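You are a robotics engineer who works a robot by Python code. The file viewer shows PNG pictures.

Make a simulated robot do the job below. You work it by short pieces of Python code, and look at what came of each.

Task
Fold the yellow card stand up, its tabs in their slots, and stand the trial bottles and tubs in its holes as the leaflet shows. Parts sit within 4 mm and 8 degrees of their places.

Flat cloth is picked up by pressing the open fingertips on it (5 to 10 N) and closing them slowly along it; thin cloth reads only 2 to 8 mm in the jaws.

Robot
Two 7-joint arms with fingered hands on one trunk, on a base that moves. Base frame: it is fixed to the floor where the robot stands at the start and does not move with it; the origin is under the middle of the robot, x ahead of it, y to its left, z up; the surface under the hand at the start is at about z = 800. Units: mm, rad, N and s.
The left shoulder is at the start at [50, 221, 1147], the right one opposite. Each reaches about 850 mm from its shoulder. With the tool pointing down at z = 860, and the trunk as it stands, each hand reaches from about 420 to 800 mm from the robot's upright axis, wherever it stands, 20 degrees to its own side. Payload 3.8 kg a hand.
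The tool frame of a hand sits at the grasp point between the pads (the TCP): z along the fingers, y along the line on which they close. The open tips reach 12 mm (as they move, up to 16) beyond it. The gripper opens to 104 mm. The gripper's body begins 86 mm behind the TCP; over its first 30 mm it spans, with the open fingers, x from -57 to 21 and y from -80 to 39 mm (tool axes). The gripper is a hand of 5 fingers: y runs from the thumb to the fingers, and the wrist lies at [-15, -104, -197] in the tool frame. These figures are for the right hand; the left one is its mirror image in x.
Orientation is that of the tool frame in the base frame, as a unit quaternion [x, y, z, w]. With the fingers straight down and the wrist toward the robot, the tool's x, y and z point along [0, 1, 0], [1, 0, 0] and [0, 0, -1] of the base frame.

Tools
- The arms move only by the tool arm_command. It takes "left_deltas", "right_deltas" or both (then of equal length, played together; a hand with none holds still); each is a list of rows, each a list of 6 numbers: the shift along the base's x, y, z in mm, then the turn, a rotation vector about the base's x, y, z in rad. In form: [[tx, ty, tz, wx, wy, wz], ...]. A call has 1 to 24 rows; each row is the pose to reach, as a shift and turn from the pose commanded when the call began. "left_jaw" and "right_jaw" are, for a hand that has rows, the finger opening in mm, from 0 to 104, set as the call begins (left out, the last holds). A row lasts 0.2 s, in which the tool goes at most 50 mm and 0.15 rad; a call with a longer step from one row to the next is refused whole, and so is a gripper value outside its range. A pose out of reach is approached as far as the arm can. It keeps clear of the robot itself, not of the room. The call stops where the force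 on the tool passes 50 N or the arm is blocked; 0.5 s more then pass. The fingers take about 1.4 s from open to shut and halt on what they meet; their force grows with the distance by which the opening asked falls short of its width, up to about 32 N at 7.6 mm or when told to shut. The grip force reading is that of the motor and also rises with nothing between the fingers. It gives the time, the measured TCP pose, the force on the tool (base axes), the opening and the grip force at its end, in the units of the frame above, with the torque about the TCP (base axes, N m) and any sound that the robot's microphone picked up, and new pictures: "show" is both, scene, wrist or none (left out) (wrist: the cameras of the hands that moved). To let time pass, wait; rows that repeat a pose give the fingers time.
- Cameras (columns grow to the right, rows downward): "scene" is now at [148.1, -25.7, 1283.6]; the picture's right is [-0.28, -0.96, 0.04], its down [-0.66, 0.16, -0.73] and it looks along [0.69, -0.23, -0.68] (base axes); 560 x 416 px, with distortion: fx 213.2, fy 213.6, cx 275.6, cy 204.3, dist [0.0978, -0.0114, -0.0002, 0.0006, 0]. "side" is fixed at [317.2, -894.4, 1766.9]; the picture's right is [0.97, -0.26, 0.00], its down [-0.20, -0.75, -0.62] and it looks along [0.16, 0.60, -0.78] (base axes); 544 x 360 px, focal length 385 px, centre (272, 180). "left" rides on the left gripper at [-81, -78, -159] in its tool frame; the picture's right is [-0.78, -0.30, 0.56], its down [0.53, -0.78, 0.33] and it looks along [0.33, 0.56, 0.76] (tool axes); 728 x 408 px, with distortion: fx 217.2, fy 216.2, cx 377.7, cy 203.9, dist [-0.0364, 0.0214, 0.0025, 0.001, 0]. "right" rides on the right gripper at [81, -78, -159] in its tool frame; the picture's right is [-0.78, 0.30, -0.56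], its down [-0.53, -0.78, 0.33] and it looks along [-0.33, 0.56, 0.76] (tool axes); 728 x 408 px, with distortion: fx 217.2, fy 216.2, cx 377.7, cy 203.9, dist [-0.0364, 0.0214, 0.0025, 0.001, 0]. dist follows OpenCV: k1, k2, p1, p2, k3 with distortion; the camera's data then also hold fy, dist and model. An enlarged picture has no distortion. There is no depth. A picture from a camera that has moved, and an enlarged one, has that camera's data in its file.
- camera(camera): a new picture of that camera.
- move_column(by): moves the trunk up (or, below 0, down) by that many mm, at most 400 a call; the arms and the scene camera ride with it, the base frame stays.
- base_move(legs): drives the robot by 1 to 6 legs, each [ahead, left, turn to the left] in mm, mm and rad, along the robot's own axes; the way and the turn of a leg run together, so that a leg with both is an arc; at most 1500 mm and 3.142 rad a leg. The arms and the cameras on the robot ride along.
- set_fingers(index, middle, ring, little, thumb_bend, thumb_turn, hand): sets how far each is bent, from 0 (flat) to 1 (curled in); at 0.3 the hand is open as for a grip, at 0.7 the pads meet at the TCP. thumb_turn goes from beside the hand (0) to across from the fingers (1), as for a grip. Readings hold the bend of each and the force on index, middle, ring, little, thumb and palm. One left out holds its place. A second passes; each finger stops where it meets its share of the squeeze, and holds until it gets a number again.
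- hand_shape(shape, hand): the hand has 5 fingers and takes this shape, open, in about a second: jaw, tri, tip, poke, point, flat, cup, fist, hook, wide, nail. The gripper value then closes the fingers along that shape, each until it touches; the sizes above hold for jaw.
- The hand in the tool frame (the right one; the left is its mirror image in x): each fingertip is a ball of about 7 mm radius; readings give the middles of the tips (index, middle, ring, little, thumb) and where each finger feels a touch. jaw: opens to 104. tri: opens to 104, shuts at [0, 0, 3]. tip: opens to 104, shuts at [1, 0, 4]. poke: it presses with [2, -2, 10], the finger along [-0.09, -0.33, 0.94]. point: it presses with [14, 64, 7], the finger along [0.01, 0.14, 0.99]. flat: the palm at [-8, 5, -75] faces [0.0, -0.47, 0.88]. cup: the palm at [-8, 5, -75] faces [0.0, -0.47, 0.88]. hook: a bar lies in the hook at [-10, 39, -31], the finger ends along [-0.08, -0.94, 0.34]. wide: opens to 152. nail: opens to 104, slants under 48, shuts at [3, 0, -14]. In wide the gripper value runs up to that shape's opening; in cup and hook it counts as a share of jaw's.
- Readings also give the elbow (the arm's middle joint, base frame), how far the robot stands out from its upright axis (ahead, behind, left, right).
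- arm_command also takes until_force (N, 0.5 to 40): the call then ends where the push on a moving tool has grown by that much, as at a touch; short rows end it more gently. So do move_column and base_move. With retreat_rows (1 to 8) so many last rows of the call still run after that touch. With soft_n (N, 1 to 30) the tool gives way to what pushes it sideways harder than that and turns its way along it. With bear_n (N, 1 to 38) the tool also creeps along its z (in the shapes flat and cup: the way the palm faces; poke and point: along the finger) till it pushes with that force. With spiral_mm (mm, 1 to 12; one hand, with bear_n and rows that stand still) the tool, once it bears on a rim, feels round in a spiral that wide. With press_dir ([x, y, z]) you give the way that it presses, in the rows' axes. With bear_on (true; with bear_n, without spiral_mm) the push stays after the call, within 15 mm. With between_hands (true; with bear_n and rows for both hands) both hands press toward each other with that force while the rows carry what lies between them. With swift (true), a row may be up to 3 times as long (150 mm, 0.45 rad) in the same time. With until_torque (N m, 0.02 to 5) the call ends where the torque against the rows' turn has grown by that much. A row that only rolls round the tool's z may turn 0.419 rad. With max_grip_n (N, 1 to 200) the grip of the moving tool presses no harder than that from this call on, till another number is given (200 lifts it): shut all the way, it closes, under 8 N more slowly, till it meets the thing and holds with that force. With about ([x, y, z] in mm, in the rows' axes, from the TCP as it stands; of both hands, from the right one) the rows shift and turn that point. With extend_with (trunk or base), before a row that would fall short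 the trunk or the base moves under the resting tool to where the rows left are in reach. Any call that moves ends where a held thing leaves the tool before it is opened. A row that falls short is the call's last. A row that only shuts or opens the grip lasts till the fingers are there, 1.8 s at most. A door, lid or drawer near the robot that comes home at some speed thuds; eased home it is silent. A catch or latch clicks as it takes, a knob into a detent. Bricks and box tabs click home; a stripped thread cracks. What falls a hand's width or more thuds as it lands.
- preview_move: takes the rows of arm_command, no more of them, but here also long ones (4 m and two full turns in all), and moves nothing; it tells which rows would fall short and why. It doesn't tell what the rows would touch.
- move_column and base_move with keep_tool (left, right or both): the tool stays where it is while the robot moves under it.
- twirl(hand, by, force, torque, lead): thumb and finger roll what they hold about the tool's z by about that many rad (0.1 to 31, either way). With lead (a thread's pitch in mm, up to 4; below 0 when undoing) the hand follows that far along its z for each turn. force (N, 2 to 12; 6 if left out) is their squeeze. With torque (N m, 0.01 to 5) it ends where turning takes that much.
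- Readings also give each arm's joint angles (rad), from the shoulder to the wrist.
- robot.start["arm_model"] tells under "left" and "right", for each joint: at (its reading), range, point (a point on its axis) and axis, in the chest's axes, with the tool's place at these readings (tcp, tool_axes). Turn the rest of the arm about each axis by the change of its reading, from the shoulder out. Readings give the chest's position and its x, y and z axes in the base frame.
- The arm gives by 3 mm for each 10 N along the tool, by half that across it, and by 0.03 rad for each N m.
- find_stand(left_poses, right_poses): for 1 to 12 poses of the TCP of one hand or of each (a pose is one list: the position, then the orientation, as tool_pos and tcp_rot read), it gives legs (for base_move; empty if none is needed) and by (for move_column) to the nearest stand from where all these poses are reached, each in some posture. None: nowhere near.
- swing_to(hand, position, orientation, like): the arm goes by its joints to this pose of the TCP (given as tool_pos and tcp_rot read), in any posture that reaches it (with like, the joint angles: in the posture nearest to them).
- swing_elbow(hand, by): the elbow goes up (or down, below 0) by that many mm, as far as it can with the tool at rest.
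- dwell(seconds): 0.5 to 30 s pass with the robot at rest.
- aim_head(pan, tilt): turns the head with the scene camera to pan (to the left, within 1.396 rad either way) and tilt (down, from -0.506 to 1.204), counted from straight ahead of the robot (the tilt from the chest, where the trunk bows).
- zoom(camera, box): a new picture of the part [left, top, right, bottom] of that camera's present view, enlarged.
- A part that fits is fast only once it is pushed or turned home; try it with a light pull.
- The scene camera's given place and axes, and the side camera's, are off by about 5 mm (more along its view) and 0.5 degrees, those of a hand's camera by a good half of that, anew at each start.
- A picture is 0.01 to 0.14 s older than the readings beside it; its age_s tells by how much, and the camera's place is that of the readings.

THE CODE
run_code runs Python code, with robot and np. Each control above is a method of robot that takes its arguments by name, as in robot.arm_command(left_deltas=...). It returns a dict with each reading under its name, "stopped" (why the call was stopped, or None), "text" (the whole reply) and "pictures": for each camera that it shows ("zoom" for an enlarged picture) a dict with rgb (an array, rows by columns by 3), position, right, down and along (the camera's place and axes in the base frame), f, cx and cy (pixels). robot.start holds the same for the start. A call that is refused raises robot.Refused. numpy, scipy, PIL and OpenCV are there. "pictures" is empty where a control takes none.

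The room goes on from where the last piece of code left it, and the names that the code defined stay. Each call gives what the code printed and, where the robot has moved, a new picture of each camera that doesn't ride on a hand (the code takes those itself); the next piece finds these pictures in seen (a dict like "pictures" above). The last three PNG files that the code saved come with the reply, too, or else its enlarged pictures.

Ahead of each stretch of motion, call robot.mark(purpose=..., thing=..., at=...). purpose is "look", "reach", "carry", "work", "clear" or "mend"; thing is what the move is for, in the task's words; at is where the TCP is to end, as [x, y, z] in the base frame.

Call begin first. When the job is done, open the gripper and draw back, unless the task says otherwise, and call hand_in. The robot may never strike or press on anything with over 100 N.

Request:
begin()

```text
The code runs in /workdir/runs/start0.
time_s: 0.0
left_tool_pos: [501.7, -16.6, 1088.4]
left_tcp_rot: [0.707, 0.707, 0.0, 0.001]
left_contact_force: [0.6, 0.5, 0.4]
left_moment: [-0.03, 0.02, -0.03]
left_width: 103.8
left_grasp_force: 0.1
left_shape: jaw
left_bend: [0.3, 0.3, 0.3, 0.3, 0.3, 0.97]
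left_finger forces: [0.1, 0.0, 0.1, 0.0, 0.1, 0.0]
left_fingertips: [[-6.0, 58.0, 3.4], [11.4, 58.8, 3.4], [28.2, 60.7, 0.6], [42.7, 56.4, -18.9], [0.0, -58.5, 2.2]]
left_joint angles: [1.457, 0.201, -0.895, 1.787, 0.698, -2.011, 1.061]
left_elbow: [337.1, 256.8, 1090.9]
right_tool_pos: [457.6, -419.5, 1046.0]
right_tcp_rot: [0.707, 0.708, 0.0, 0.0]
right_contact_force: [-0.7, -0.7, -0.2]
right_moment: [0.0, 0.05, 0.0]
right_width: 103.6
right_grasp_force: 0.0
right_shape: jaw
right_bend: [0.3, 0.3, 0.3, 0.3, 0.3, 0.97]
right_finger forces: [0.0, 0.1, 0.0, 0.0, 0.0, 0.0]
right_fingertips: [[5.6, 58.7, 2.4], [-10.8, 59.6, 3.6], [-27.2, 58.8, -0.3], [-43.2, 57.0, -18.6], [0.3, -58.5, 2.2]]
right_joint angles: [0.616, 1.958, -0.391, 2.014, 1.723, -0.906, 0.347]
right_elbow: [30.8, -494.7, 1247.8]
trunk travel left (down, up): [-225.0, 231.0]
robot x, y, heading: [-2.4, -1.0, 0.001]
stands out: [578.0, 316.0, 322.0, 567.0]
chest position: [9.9, 0.4, 1152.6]
chest axes: [[0.99, 0.0, -0.1411], [0.0, 1.0, 0.0001], [0.1411, -0.0001, 0.99]]
head pan, tilt: [-0.284, 0.614]
at 0 s; pictures: scene, side
```

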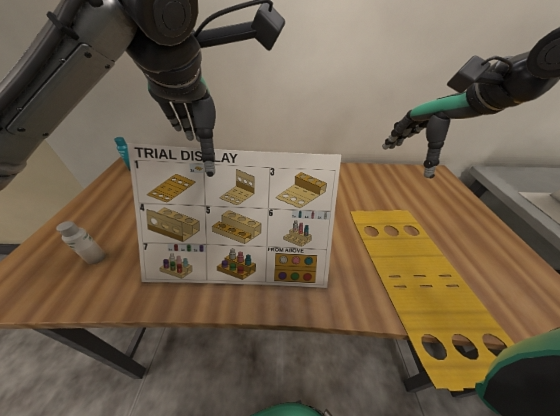

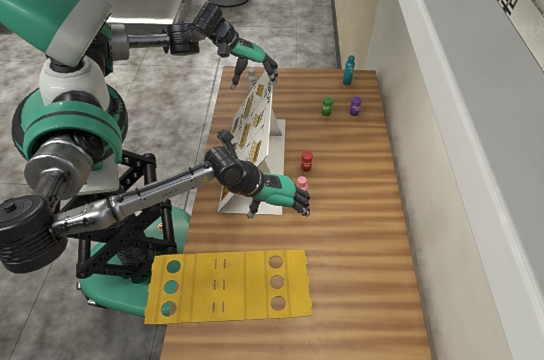

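```python
from PIL import Image
import cv2, json
def sv(p,name,scale=1):
    im=Image.fromarray(p['rgb'])
    if scale!=1: im=im.resize((int(im.width*scale),int(im.height*scale)),Image.LANCZOS)
    im.save(name)
print(robot.start.keys())
r=robot.zoom(camera='scene',box=[125,140,345,295]); p=r['pictures']['zoom']; print(p['rgb'].shape,{k:v for k,v in p.items() if k!='rgb'}); sv(p,'a.png')
r=robot.zoom(camera='scene',box=[130,160,240,250]); sv(r['pictures']['zoom'],'b.png')
r=robot.zoom(camera='scene',box=[230,160,340,250]); sv(r['pictures']['zoom'],'c.png')
```

```text
dict_keys(['stopped', 'text', 'time_s', 'left_tool_pos', 'left_tcp_rot', 'left_contact_force', 'left_moment', 'left_width', 'left_grasp_force', 'left_shape', 'left_bend', 'left_finger forces', 'left_fingertips', 'left_joint angles', 'left_elbow', 'right_tool_pos', 'right_tcp_rot', 'right_contact_force', 'right_moment', 'right_width', 'right_grasp_force', 'right_shape', 'right_bend', 'right_finger forces', 'right_fingertips', 'right_joint angles', 'right_elbow', 'trunk travel left (down, up)', 'robot x, y, heading', 'stands out', 'chest position', 'chest axes', 'head pan, tilt', 'pictures', 'arm_model'])
(414, 560, 3) {'position': array([ 148.1,  -25.7, 1283.6]), 'right': array([-0.2786, -0.9596,  0.0396]), 'down': array([-0.6633,  0.1624, -0.7305]), 'along': array([ 0.6946, -0.2298, -0.6817]), 'f': 559.9, 'cx': 379.6, 'cy': 173.5, 'age_s': 0.131}
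at 0 s; pictures: a.png, b.png, c.png
```

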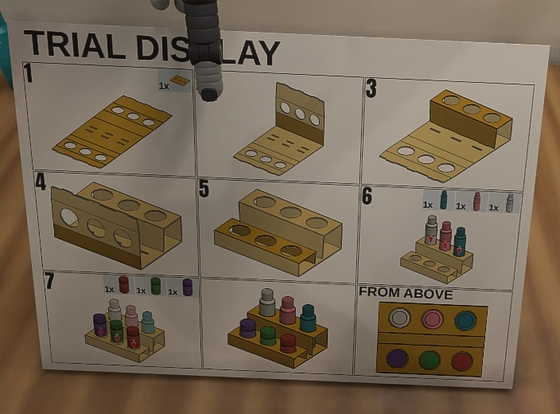

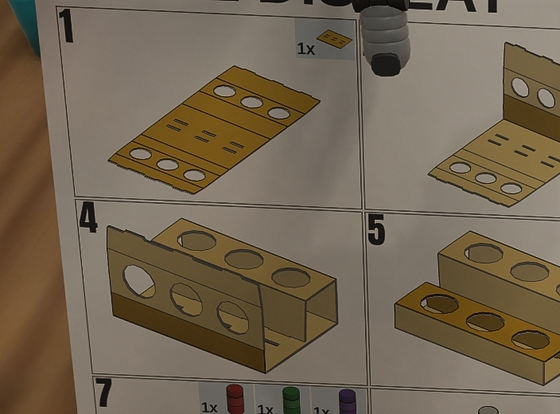

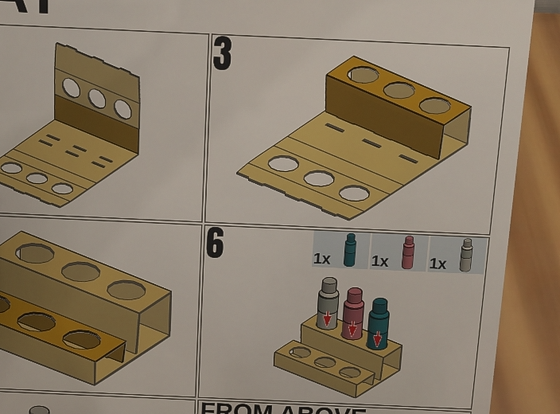

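```python
def zs(cam,box,name,scale=1):
    r=robot.zoom(camera=cam,box=box); p=r['pictures']['zoom']; sv(p,name,scale); return p
boxes=[[135,165,205,212],[205,165,275,212],[268,165,338,212],[135,203,205,250],[205,203,275,250],[265,205,335,252],[140,240,210,287],[205,240,275,287],[262,243,332,290]]
ims=[robot.zoom(camera='scene',box=b)['pictures']['zoom']['rgb'] for b in boxes]
print([i.shape for i in ims])
def tile(ims,n,name):
    h=max(i.shape[0] for i in ims); w=max(i.shape[1] for i in ims)
    rows=(len(ims)+n-1)//n
    o=np.zeros((h*rows,w*n,3),np.uint8)
    for k,i in enumerate(ims):
        o[(k//n)*h:(k//n)*h+i.shape[0],(k%n)*w:(k%n)*w+i.shape[1]]=i
    Image.fromarray(o).save(name)
tile(ims[:4],2,'a.png'); tile(ims[4:8],2,'b.png'); tile(ims[8:],1,'c.png')
```

```text
[(414, 560, 3), (414, 560, 3), (414, 560, 3), (414, 560, 3), (414, 560, 3), (414, 560, 3), (414, 560, 3), (414, 560, 3), (414, 560, 3)]
at 0 s; pictures: a.png, b.png, c.png
```

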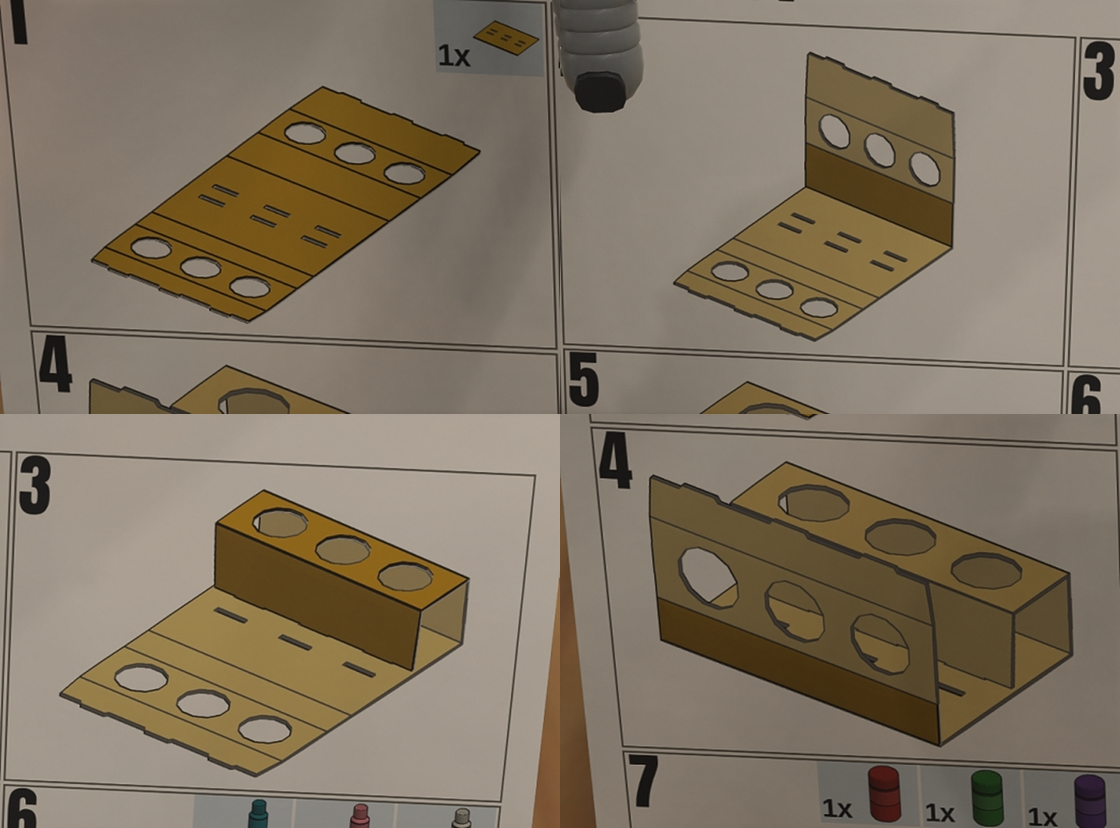

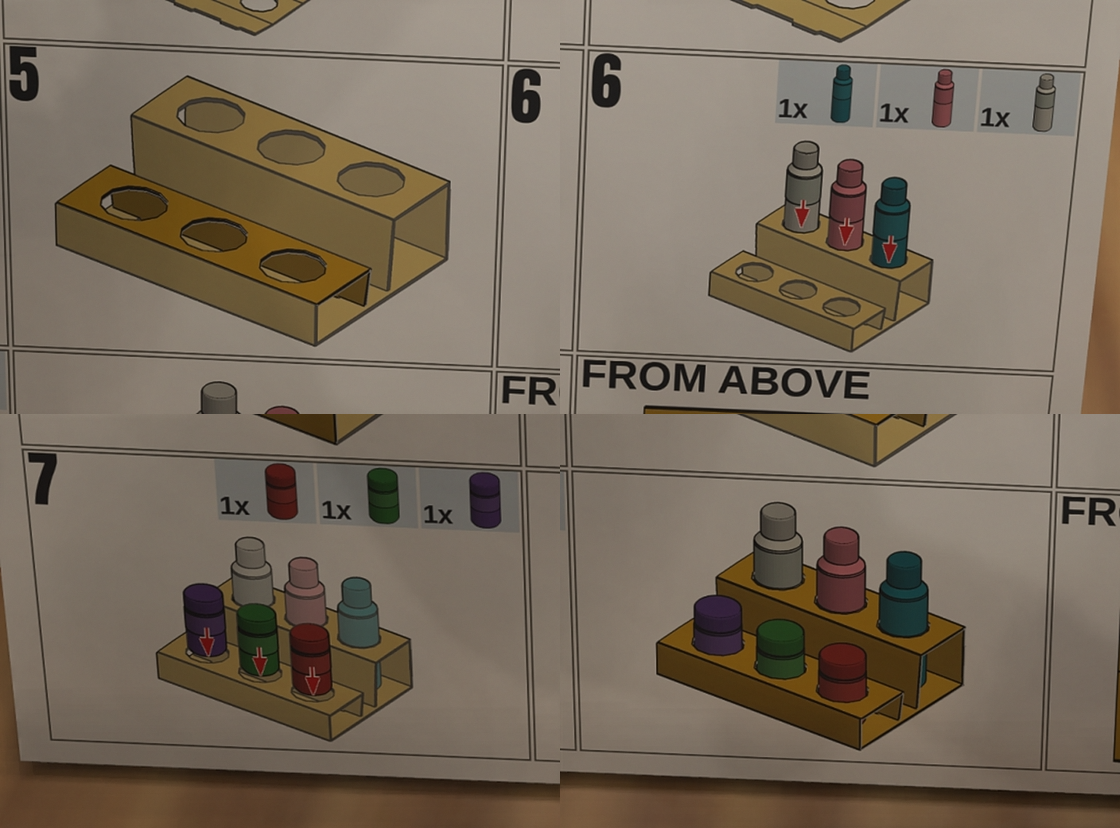

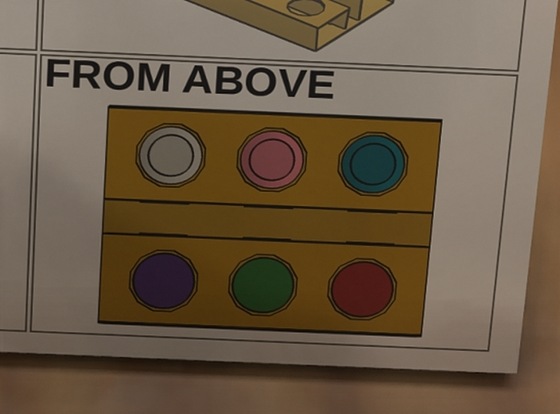

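```python
Z={}
Z['card_side']=zs('side',[135,230,325,345],'a.png',2)
Z['card_scene']=zs('scene',[320,195,560,410],'b.png',2)
Z['bott_side']=zs('side',[210,40,400,220],'c.png',2)
```

```text
at 0 s; pictures: a.png, b.png, c.png
```

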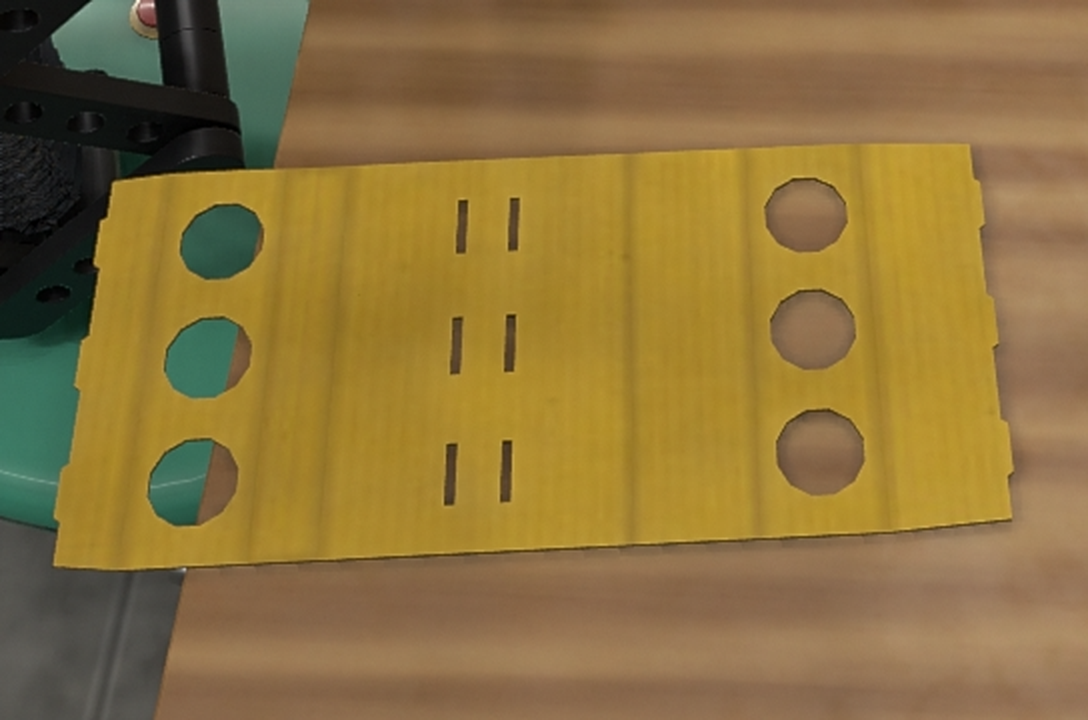

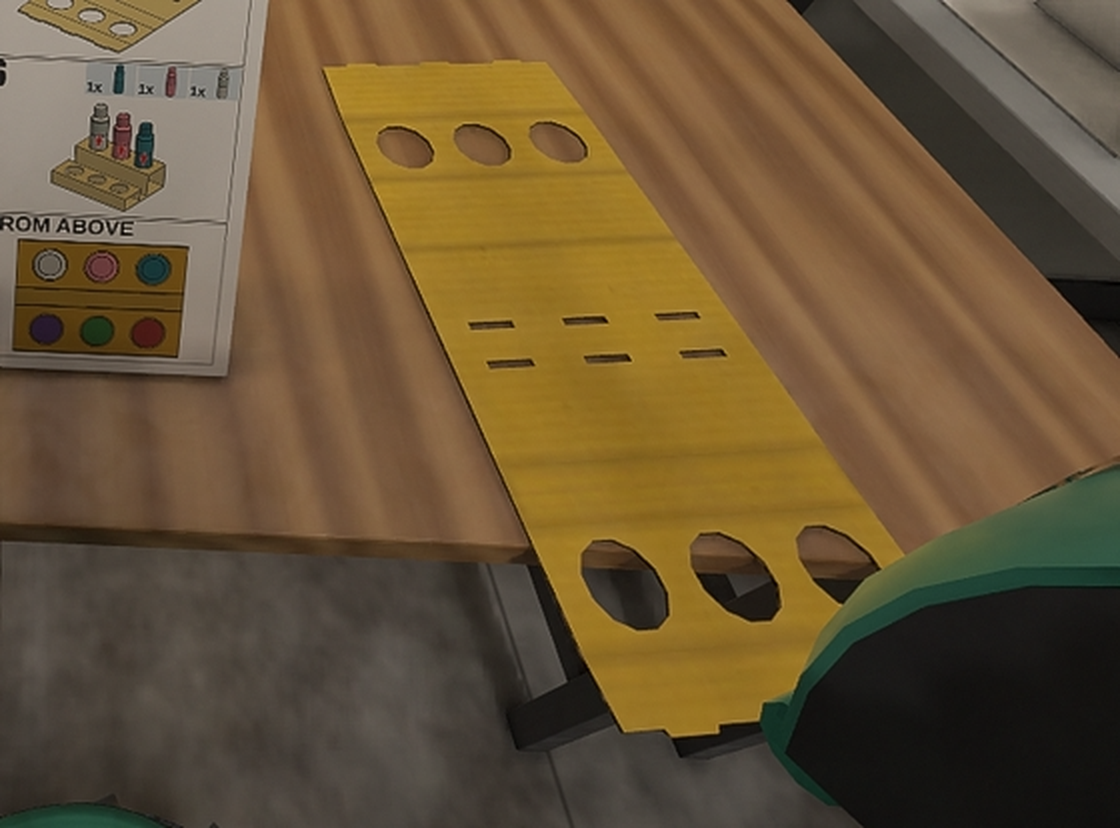

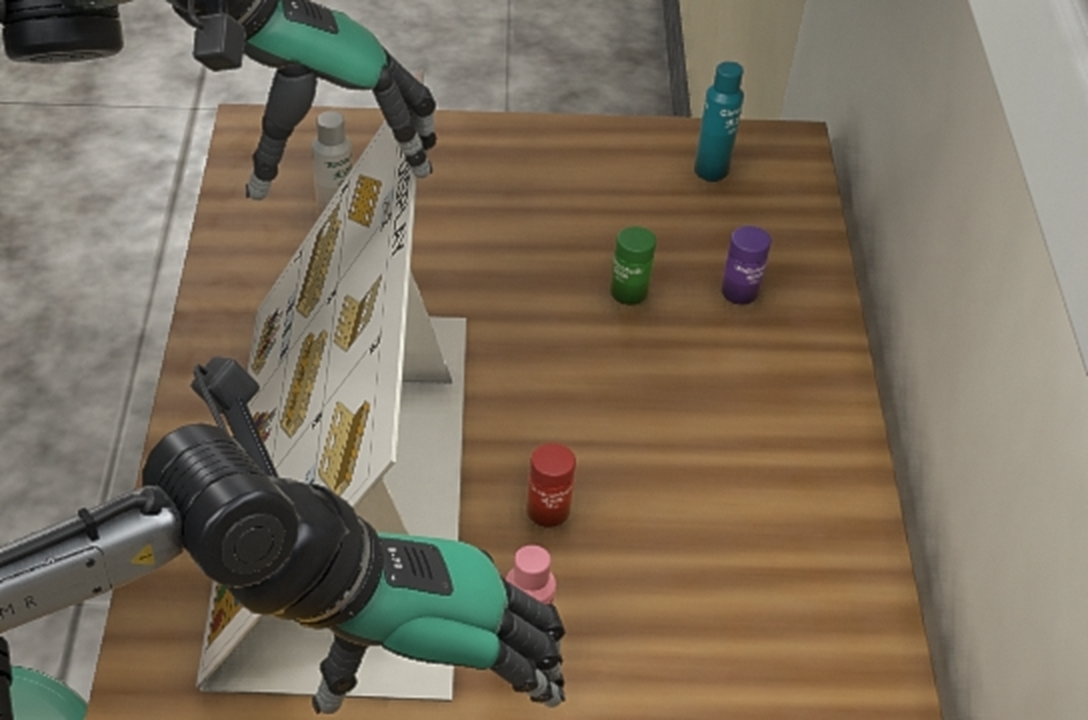

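```python
def ray(p,u,v):
    x=(u-p['cx'])/p['f']; y=(v-p['cy'])/p.get('fy',p['f'])
    if p.get('dist') is not None and np.any(p['dist']):
        K=np.array([[p['f'],0,p['cx']],[0,p.get('fy',p['f']),p['cy']],[0,0,1]])
        q=cv2.undistortPointsIter(np.array([[[u,v]]],float),K,np.array(p['dist'],float),None,None,(3,100,1e-9))[0,0]; x,y=q
    d=np.array(p['along'])+x*np.array(p['right'])+y*np.array(p['down'])
    return np.array(p['position'],float),d/np.linalg.norm(d)
def onz(p,u,v,z):
    o,d=ray(p,u,v); return o+d*(z-o[2])/d[2]
def tri(*rs):
    A=np.zeros((3,3));b=np.zeros(3)
    for o,d in rs:
        M=np.eye(3)-np.outer(d,d);A+=M;b+=M@o
    X=np.linalg.solve(A,b)
    return X,[np.linalg.norm(np.cross(X-o,d)) for o,d in rs]
def proj(p,X):
    X=np.array(X,float)-np.array(p['position'])
    x=X@np.array(p['right']);y=X@np.array(p['down']);z=X@np.array(p['along'])
    x=x/z;y=y/z
    if p.get('dist') is not None and np.any(p['dist']):
        k1,k2,p1,p2,k3=p['dist'];r2=x*x+y*y;s=1+k1*r2+k2*r2*r2+k3*r2**3
        x,y=x*s+2*p1*x*y+p2*(r2+2*x*x),y*s+p1*(r2+2*y*y)+2*p2*x*y
    return np.stack([p['cx']+p['f']*x,p['cy']+p.get('fy',p['f'])*y],-1)
np.set_printoptions(precision=1,suppress=True,linewidth=160)
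S=Z['card_side'];C=Z['card_scene']
pairs={'far left':((970,144),(323,68)),'far right':((1011,520),(550,63)),'near left':((113,181),(624,732)),
'slotF1':((514,224),(492,325)),'slotF2':((510,343),(586,320)),'slotF3':((506,471),(678,316)),
'slotN1':((462,226),(511,363)),'slotN2':((456,345),(607,358)),'slotN3':((451,474),(703,353)),
'hF1':((806,215),(406,147)),'hF2':((813,329),(483,145)),'hF3':((820,451),(558,142)),'hN1':((222,241),(624,584)),'hN2':((208,357),(735,576))}
for k,(a,b) in pairs.items():
    X,e=tri(ray(S,a[0]/2-.25,a[1]/2-.25),ray(C,b[0]/2-.25,b[1]/2-.25)); print(k,X,np.array(e), onz(S,a[0]/2,a[1]/2,802),onz(C,b[0]/2,b[1]/2,802))
print(robot.start['arm_model'])
print({k:{kk:vv for kk,vv in v.items() if kk!='rgb'} for k,v in robot.start['pictures'].items()})
```

```text
far left [ 543.7 -412.5  802.2] [4.2 4.2] [ 540.  -415.2  802. ] [ 548.1 -412.5  802. ]
far right [ 503.  -593.9  804.7] [3.5 3.5] [ 500.3 -594.9  802. ] [ 508.2 -597.1  802. ]
near left [ 136.7 -325.3  800.9] [3.6 3.6] [ 133.5 -326.6  802. ] [ 140.1 -324.   802. ]
slotF1 [ 320.3 -397.7  802.2] [4. 4.] [ 316.6 -399.3  802. ] [ 324.  -397.3  802. ]
slotF2 [ 307.5 -456.6  802.9] [4.1 4.1] [ 303.7 -457.7  802. ] [ 311.6 -456.7  802. ]
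slotF3 [ 294.8 -515.2  803. ] [4. 4.] [ 291.  -516.1  802. ] [ 298.7 -515.5  802. ]
slotN1 [ 296.3 -392.5  802.4] [4.2 4.2] [ 292.5 -393.9  802. ] [ 300.2 -392.1  802. ]
slotN2 [ 283.6 -451.   802.5] [4.3 4.3] [ 279.6 -452.2  802. ] [ 287.7 -450.7  802. ]
slotN3 [ 271.1 -510.2  802.9] [4.1 4.1] [ 267.2 -511.1  802. ] [ 274.9 -510.4  802. ]
hF1 [ 456.1 -429.   802.7] [4.2 4.2] [ 452.4 -431.   802. ] [ 460.6 -429.2  802. ]
hF2 [ 443.7 -485.7  802.8] [4. 4.] [ 440.2 -487.4  802. ] [ 448.  -486.2  802. ]
hF3 [ 431.7 -542.1  803.3] [4.3 4.3] [ 427.9 -543.6  802. ] [ 436.5 -543.2  802. ]
hN1 [ 184.4 -370.5  800.8] [3.7 3.7] [ 181.1 -372.   802. ] [ 187.7 -368.9  802. ]
hN2 [ 172.1 -427.5  801.6] [3.6 3.6] [ 168.8 -428.4  802. ] [ 175.4 -426.4  802. ]
{'left': {'at': [1.45718, 0.20019, -0.89588, 1.78722, 0.69883, -2.0101, 1.06081], 'range': [[-1.15192, 2.96706], [-0.40143, 2.56563], [-2.56563, 2.56563], [0.03491, 2.51327], [-2.86234, 2.86234], [-2.00713, 2.00713], [-3.00197, 3.00197]], 'point': [[39.7, 152.2, 0.2], [39.7, 221.2, 0.2], [125.0, 238.7, -9.5], [330.7, 256.7, -14.3], [361.4, 174.7, 50.6], [363.7, -1.5, 187.4], [402.7, -1.5, 148.6]], 'axis': [[0.0, -1.0, 0.0001], [0.1132, 0.0001, 0.9936], [-0.9737, -0.1989, 0.1109], [0.0351, -0.6125, -0.7897], [-0.0106, 0.7899, -0.6131], [-0.616, -0.4882, -0.6183], [-0.7084, 0.0, 0.7058]], 'slides': [False, False, False, False, False, False, False], 'tcp': [495.0, -16.5, 6.8], 'tool_axes': [[0.0, 1.0, 0.0], [0.99, 0.0, 0.141], [0.141, 0.0, -0.99]]}, 'right': {'at': [0.61558, 1.95808, -0.3913, 2.01463, 1.72247, -0.90617, 0.34662], 'range': [[-1.15192, 2.96706], [-0.40143, 2.56563], [-2.56563, 2.56563], [0.03491, 2.51327], [-2.86234, 2.86234], [-2.00713, 2.00713], [-3.00197, 3.00197]], 'point': [[39.7, -152.0, 0.2], [39.7, -221.0, 0.3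], [20.6, -302.1, 27.3], [4.4, -495.6, 97.6], [111.4, -494.1, 118.3], [325.4, -434.5, 138.2], [364.4, -434.5, 99.4]], 'axis': [[0.0, -1.0, 0.0001], [-0.8164, -0.0001, -0.5775], [-0.2181, -0.9259, 0.3084], [-0.1829, 0.3492, 0.919], [0.9594, 0.2675, 0.0894], [0.2398, -0.9405, 0.2407], [0.7086, 0.0, -0.7056]], 'slides': [False, False, False, False, False, False, False], 'tcp': [456.6, -419.5, -42.3], 'tool_axes': [[-0.0001, 1.0, 0.0], [0.99, 0.0001, 0.1412], [0.1412, 0.0, -0.99]]}}
{'scene': {'position': array([ 148.1,  -25.7, 1283.6]), 'right': array([-0.3, -1. ,  0. ]), 'down': array([-0.7,  0.2, -0.7]), 'along': array([ 0.7, -0.2, -0.7]), 'f': 213.2, 'cx': 275.6, 'cy': 204.3, 'fy': 213.6, 'dist': array([ 0.1, -0. , -0. ,  0. ,  0. ]), 'model': 'radial', 'age_s': 0.131}, 'right': {'position': array([ 379.7, -339.5, 1205.2]), 'right': array([ 0.3, -0.8,  0.6]), 'down': array([-0.8, -0.5, -0.3]), 'along': array([ 0.6, -0.3, -0.8]), 'f': 217.2, 'cx': 377.7, 'cy': 203.9, 'fy': 216.2, 'dist': array([-0.,  0.,  0.,  0.,  0.]), 'model': 'radial', 'age_s': 0.106}, 'left': {'position': array([ 424.7,  -98.1, 1247.6]), 'right': array([-0.3, -0.8, -0.6]), 'down': array([-0.8,  0.5, -0.3]), 'along': array([ 0.6,  0.3, -0.8]), 'f': 217.2, 'cx': 377.7, 'cy': 203.9, 'fy': 216.2, 'dist': array([-0.,  0.,  0.,  0.,  0.]), 'model': 'radial', 'age_s': 0.131}, 'side': {'position': array([ 317.2, -894.4, 1766.9]), 'right': array([ 1. , -0.3,  0. ]), 'down': array([-0.2, -0.8, -0.6]), 'along': array([ 0.2,  0.6, -0.8]), 'f': 385.0, 'cx': 272.0, 'cy': 180.0, 'age_s': 0.102}}
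at 0 s; pictures: none, as the robot has not moved
```

```python
np.set_printoptions(precision=2,suppress=True,linewidth=160)
R0=robot.camera(camera='right')['pictures']['right']; L0=robot.camera(camera='left')['pictures']['left']
sv(R0,'a.png',1.6); sv(L0,'b.png',1.6)
sv(robot.start['pictures']['side'],'c.png',2)
```

```text
at 0 s; pictures: a.png, b.png, c.png
```

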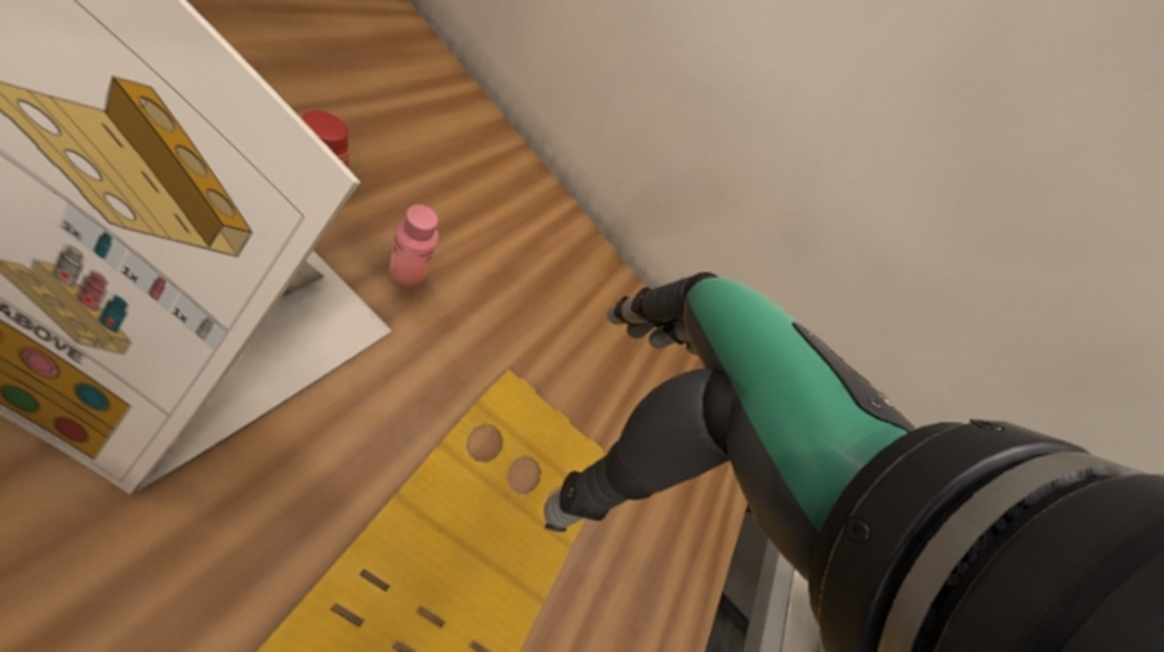

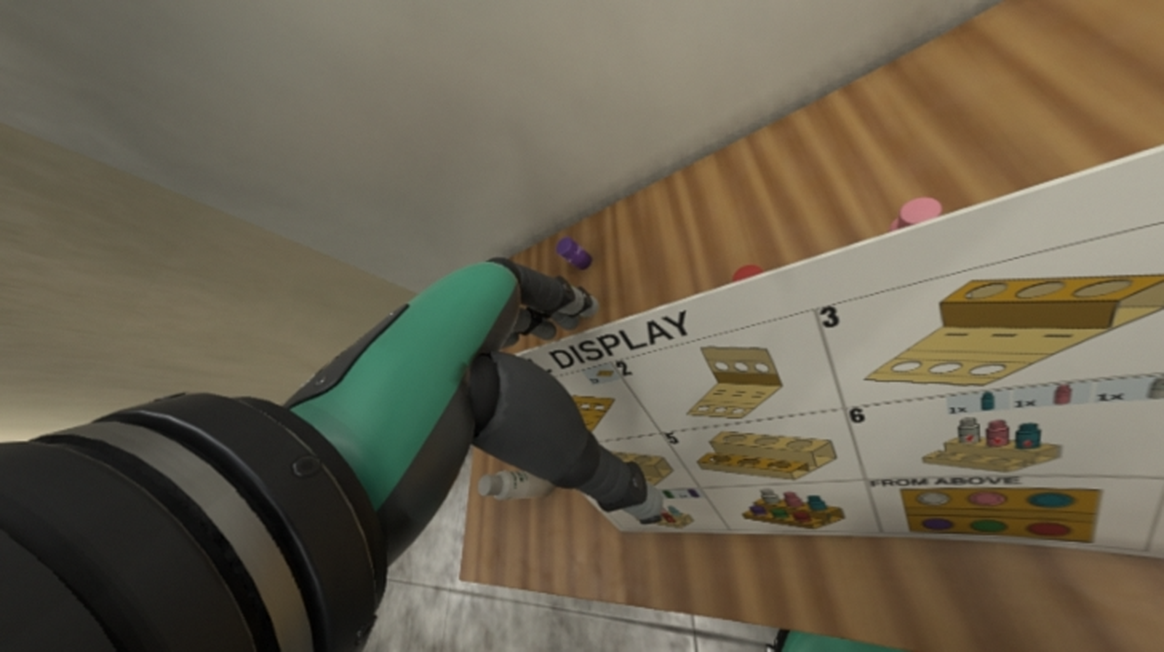

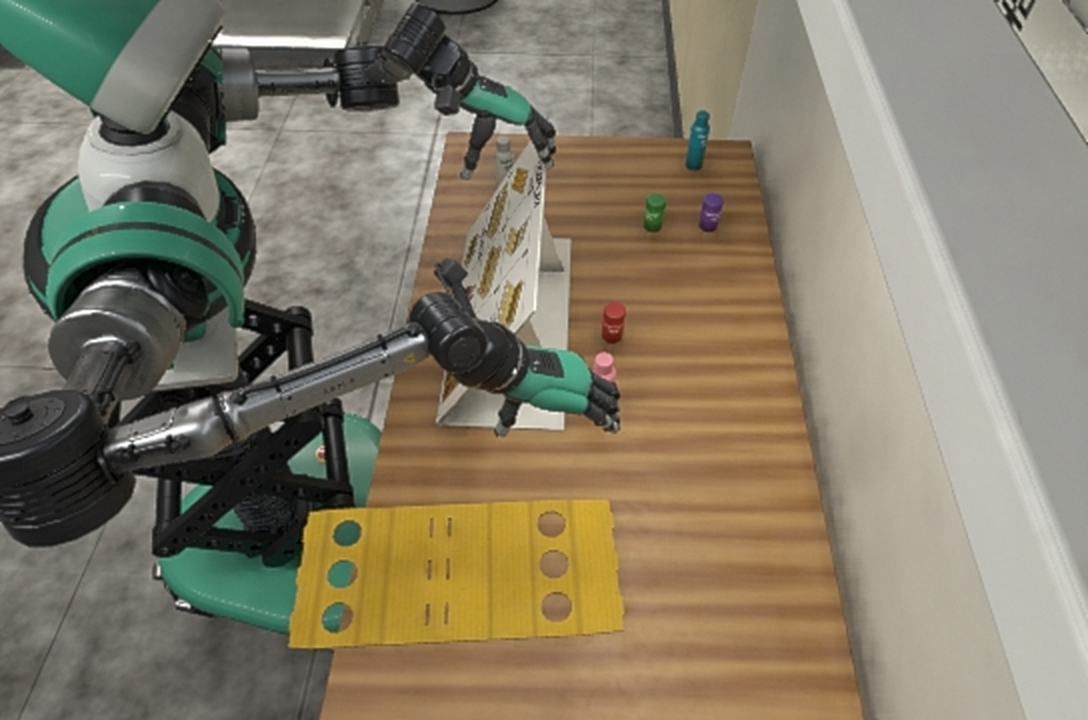

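```python
def rect(p,o,ang,ur,vr,z,s=2.5):
    e=np.array([np.cos(ang),np.sin(ang),0]);n=np.array([-np.sin(ang),np.cos(ang),0])
    U,V=np.meshgrid(np.arange(ur[0],ur[1],1/s),np.arange(vr[1],vr[0],-1/s))
    X=np.array([o[0],o[1],z])+U[...,None]*e+V[...,None]*n
    q=proj(p,X).astype(np.float32)
    return cv2.remap(p['rgb'],q[...,0],q[...,1],cv2.INTER_CUBIC)
def grid(im,ur,vr,s,step=20):
    im=im.copy()
    for u in range(int(np.ceil(ur[0]/step))*step,int(ur[1]),step):
        x=int((u-ur[0])*s); cv2.line(im,(x,0),(x,8),(255,255,255),1); cv2.putText(im,str(u),(x-10,20),0,0.35,(255,255,255),1)
    for v in range(int(np.ceil(vr[0]/step))*step,int(vr[1]),step):
        y=int((vr[1]-v)*s); cv2.line(im,(0,y),(8,y),(255,255,255),1); cv2.putText(im,str(v),(10,y+4),0,0.35,(255,255,255),1)
    return im
o=(295.5,-453.8);ang=np.radians(-12.1)
ur=(-210,260);vr=(-110,110)
Z['card_r']=robot.zoom(camera='right',box=[150,215,400,408])['pictures']['zoom']
for nm,p in (('a',S),('b',C),('c',Z['card_r'])):
    Image.fromarray(grid(rect(p,o,ang,ur,vr,802,3),ur,vr,3)).save(nm+'.png')
```

```text
at 0 s; pictures: a.png, b.png, c.png
```

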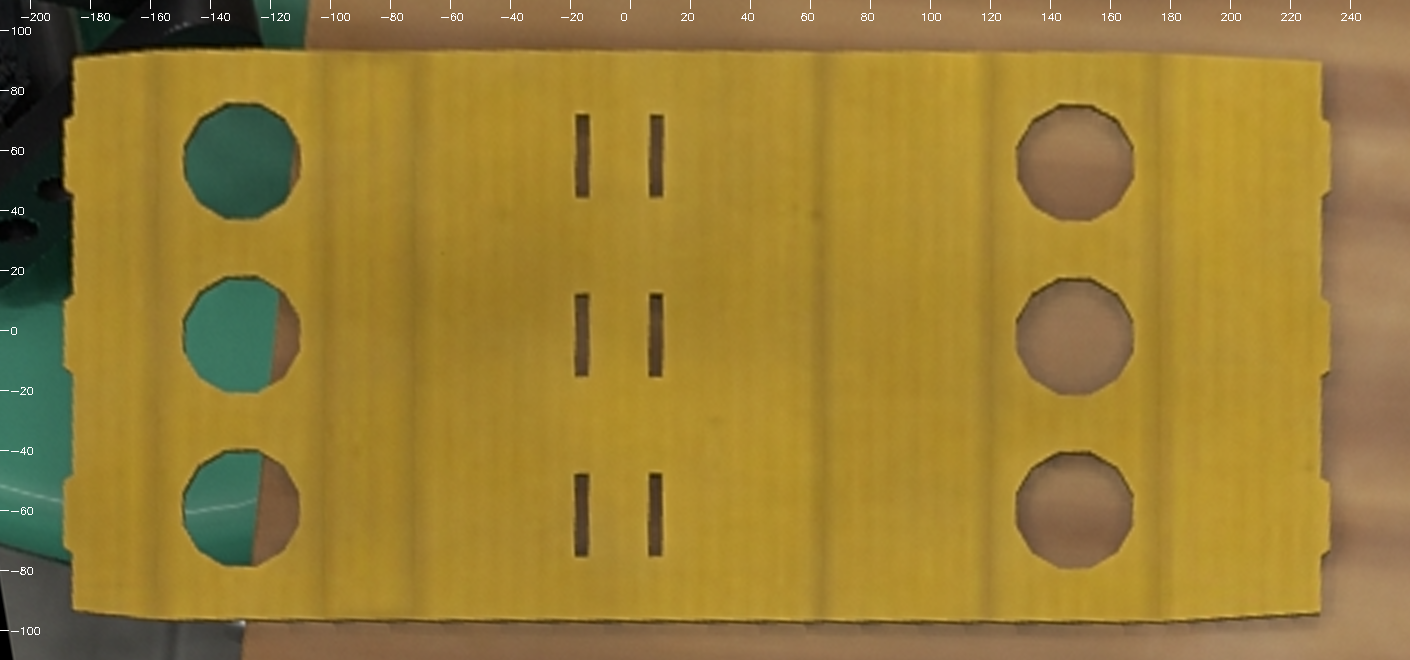

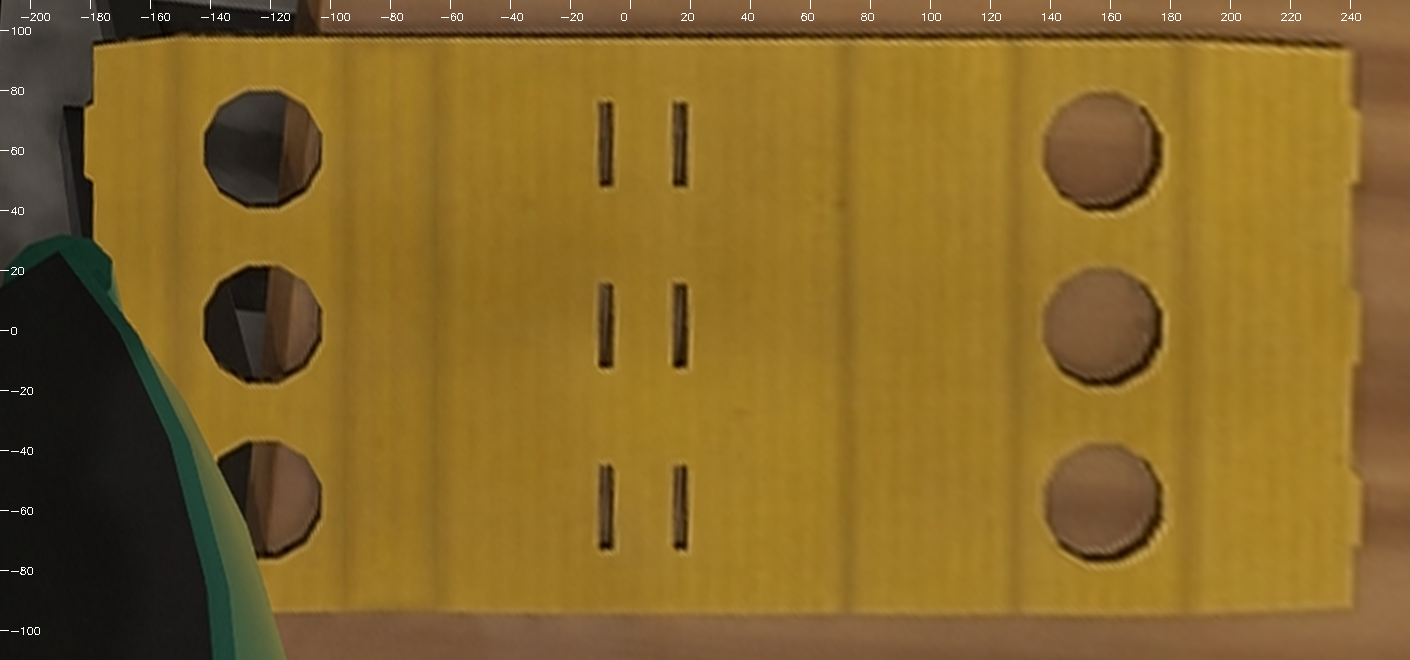

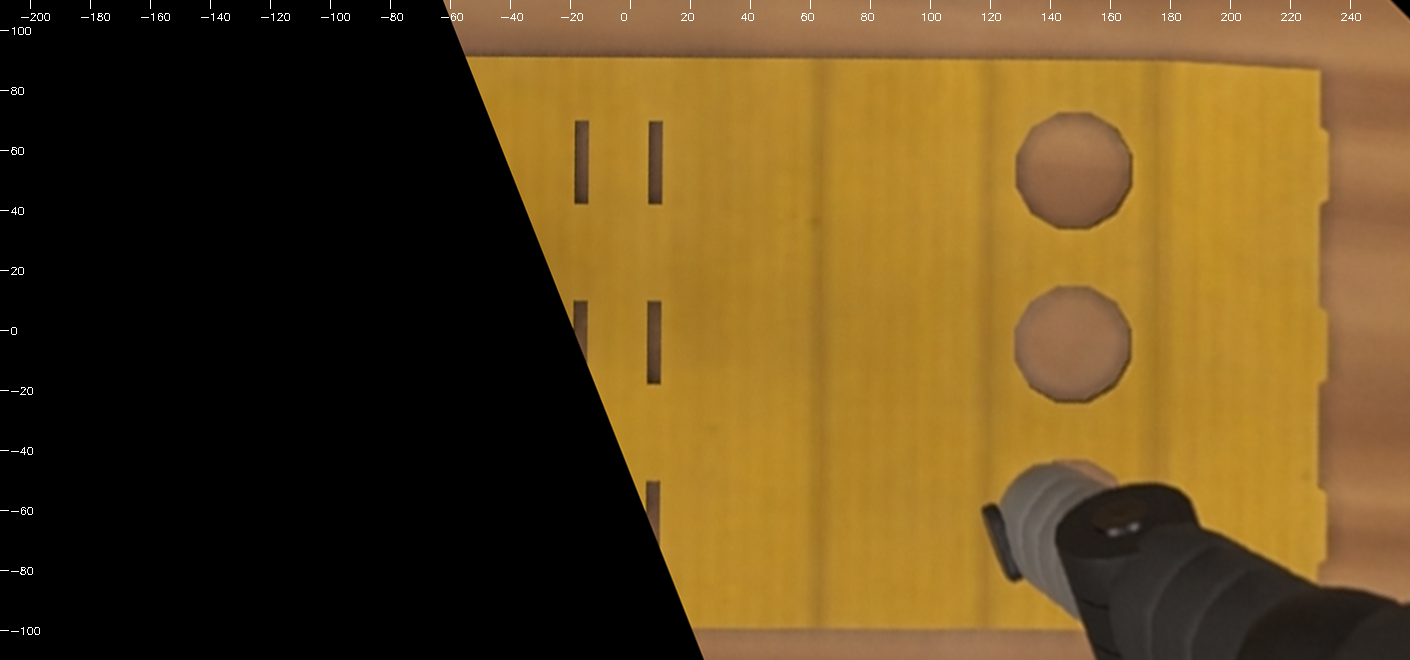

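```python
import time
SC=robot.start['pictures']['scene']; SD=robot.start['pictures']['side']
at=np.radians(-18)
def top(p,ur=(200,1000),vr=(-900,900),z=800,s=0.7):
    return grid(rect(p,(0,0),at,ur,vr,z,s),ur,vr,s,100)
Image.fromarray(np.hstack([top(SC),top(SD)])).save('a.png')
zs('right',[320,160,470,350],'b.png',2)
zs('scene',[380,100,470,190],'c.png',1.5)
```

```text
at 0 s; pictures: a.png, b.png, c.png
```

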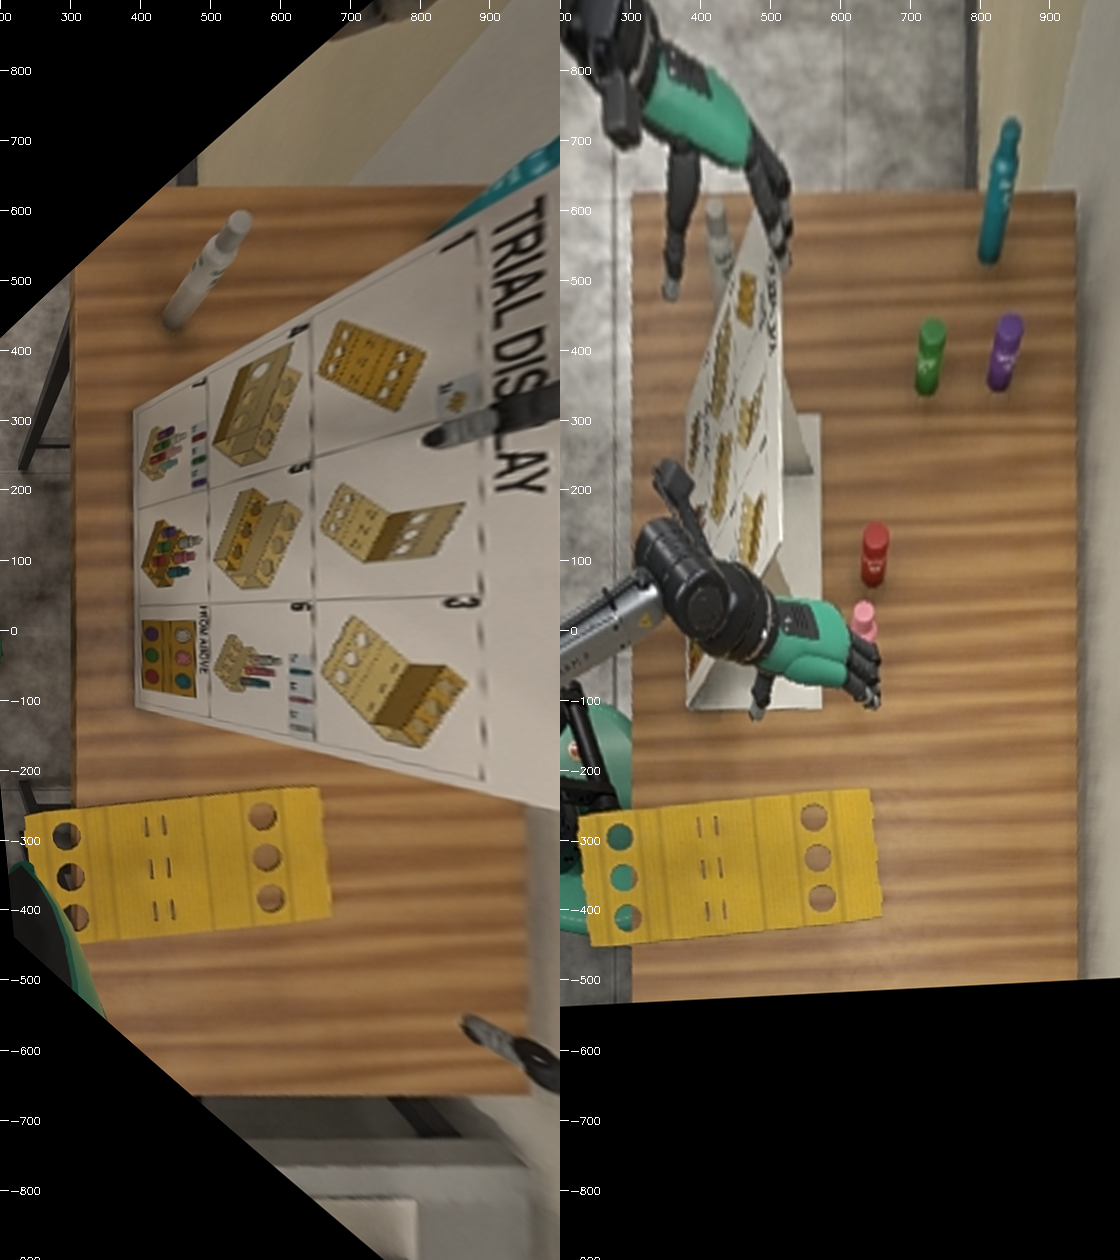

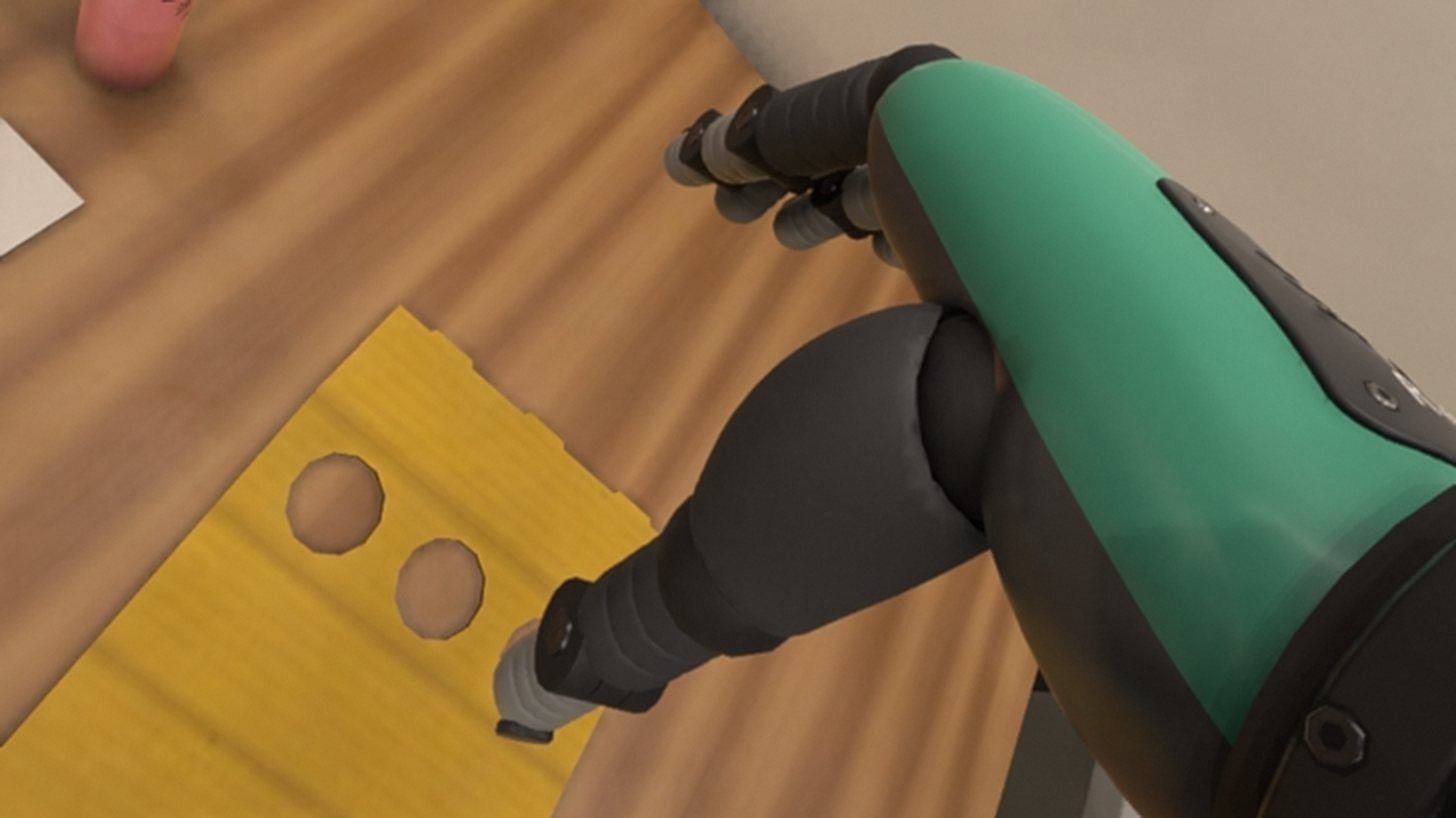

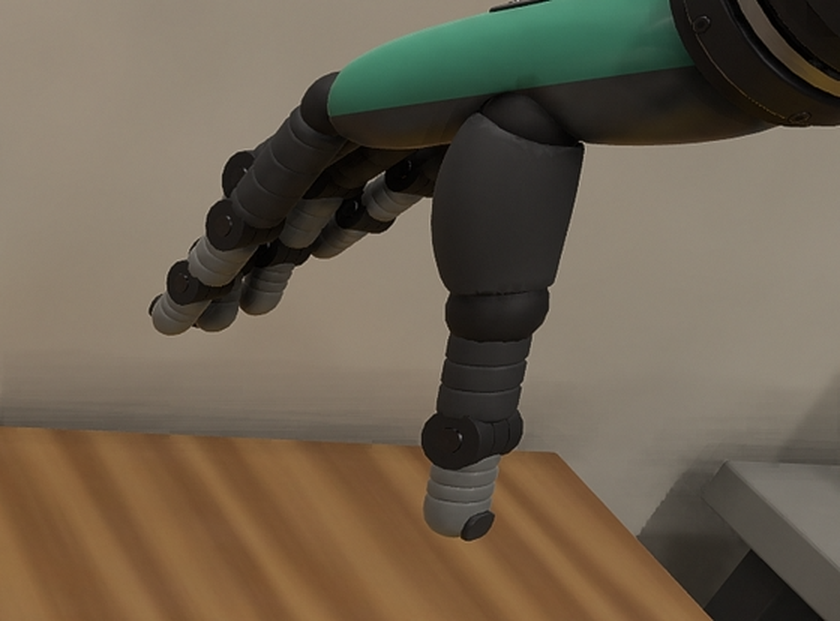

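```python
from scipy.spatial.transform import Rotation as Rot, Slerp
from scipy.optimize import least_squares
AM=robot.start['arm_model']
def rv(v): return Rot.from_rotvec(np.array(v,float)).as_matrix()
def fk(side,q,pts=False):
    m=AM[side]; R=np.eye(3); t=np.zeros(3); P=[];Ax=[]
    for i in range(7):
        ax=np.array(m['axis'][i]);ax=ax/np.linalg.norm(ax);p=np.array(m['point'][i])
        P.append(R@p+t);Ax.append(R@ax)
        Ri=rv(ax*(q[i]-m['at'][i])); t=R@(p-Ri@p)+t; R=R@Ri
    pos=R@np.array(m['tcp'])+t; Rt=R@np.array(m['tool_axes']).T
    return (pos,Rt,np.array(P),np.array(Ax)) if pts else (pos,Rt)
st=robot.start
def chest(r): return np.array(r['chest position']),np.array(r['chest axes']).T
cp,cR=chest(st)
for s in ('left','right'):
    p,R=fk(s,st[s+'_joint angles']); print(cp+cR@p, st[s+'_tool_pos']); print(cR@R)
def ik(side,pos,R,q0,it=60,mid_w=0.05):
    lo,hi=np.array(AM[side]['range']).T; q=np.array(q0,float).copy(); mid=(lo+hi)/2
    for k in range(it):
        p,Rt,P,Ax=fk(side,q,True)
        e=np.r_[(pos-p)/300,Rot.from_matrix(R@Rt.T).as_rotvec()]
        J=np.vstack([np.cross(Ax,p-P).T/300,Ax.T])
        Jp=J.T@np.linalg.inv(J@J.T+1e-4*np.eye(6))
        x=(q-mid)/((hi-lo)/2)
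        dq=Jp@e+(np.eye(7)-Jp@J)@(-mid_w*x**5*(k<it-10))
        n=np.abs(dq).max()
        if n>0.3:dq*=0.3/n
        q=np.clip(q+dq,lo,hi)
    p,Rt=fk(side,q)
    return q,np.linalg.norm(pos-p),np.linalg.norm(Rot.from_matrix(R@Rt.T).as_rotvec())
r=robot.preview_move(right_deltas=[[0,0,-100,0,0,0]]); print(r['text']); print(r.keys())
print(robot.find_stand(right_poses=[[600,-300,820,0.707,0.707,0,0]]))
```

```text
[ 501.25  -15.42 1089.62] [501.7, -16.6, 1088.4]
[[-0.  1. -0.]
 [ 1.  0.  0.]
 [ 0. -0. -1.]]
[ 456.16 -419.16 1046.65] [457.6, -419.5, 1046.0]
[[ 0.  1.  0.]
 [ 1. -0.  0.]
 [ 0.  0. -1.]]
every row is in reach
right fingertips at the last pose, as now bent (base frame): [[515.0, -414.0, 943.0], [516.0, -431.0, 942.0], [516.0, -448.0, 946.0], [514.0, -463.0, 965.0], [398.0, -420.0, 944.0]]
dict_keys(['stopped', 'text', 'every row is in reach', 'right fingertips at the last pose, as now bent (base frame)', 'pictures'])
{'stopped': None, 'text': 'legs: []\nby: 0.0', 'legs': [], 'by': 0.0, 'pictures': {}}
at 0 s; pictures: scene, side
```

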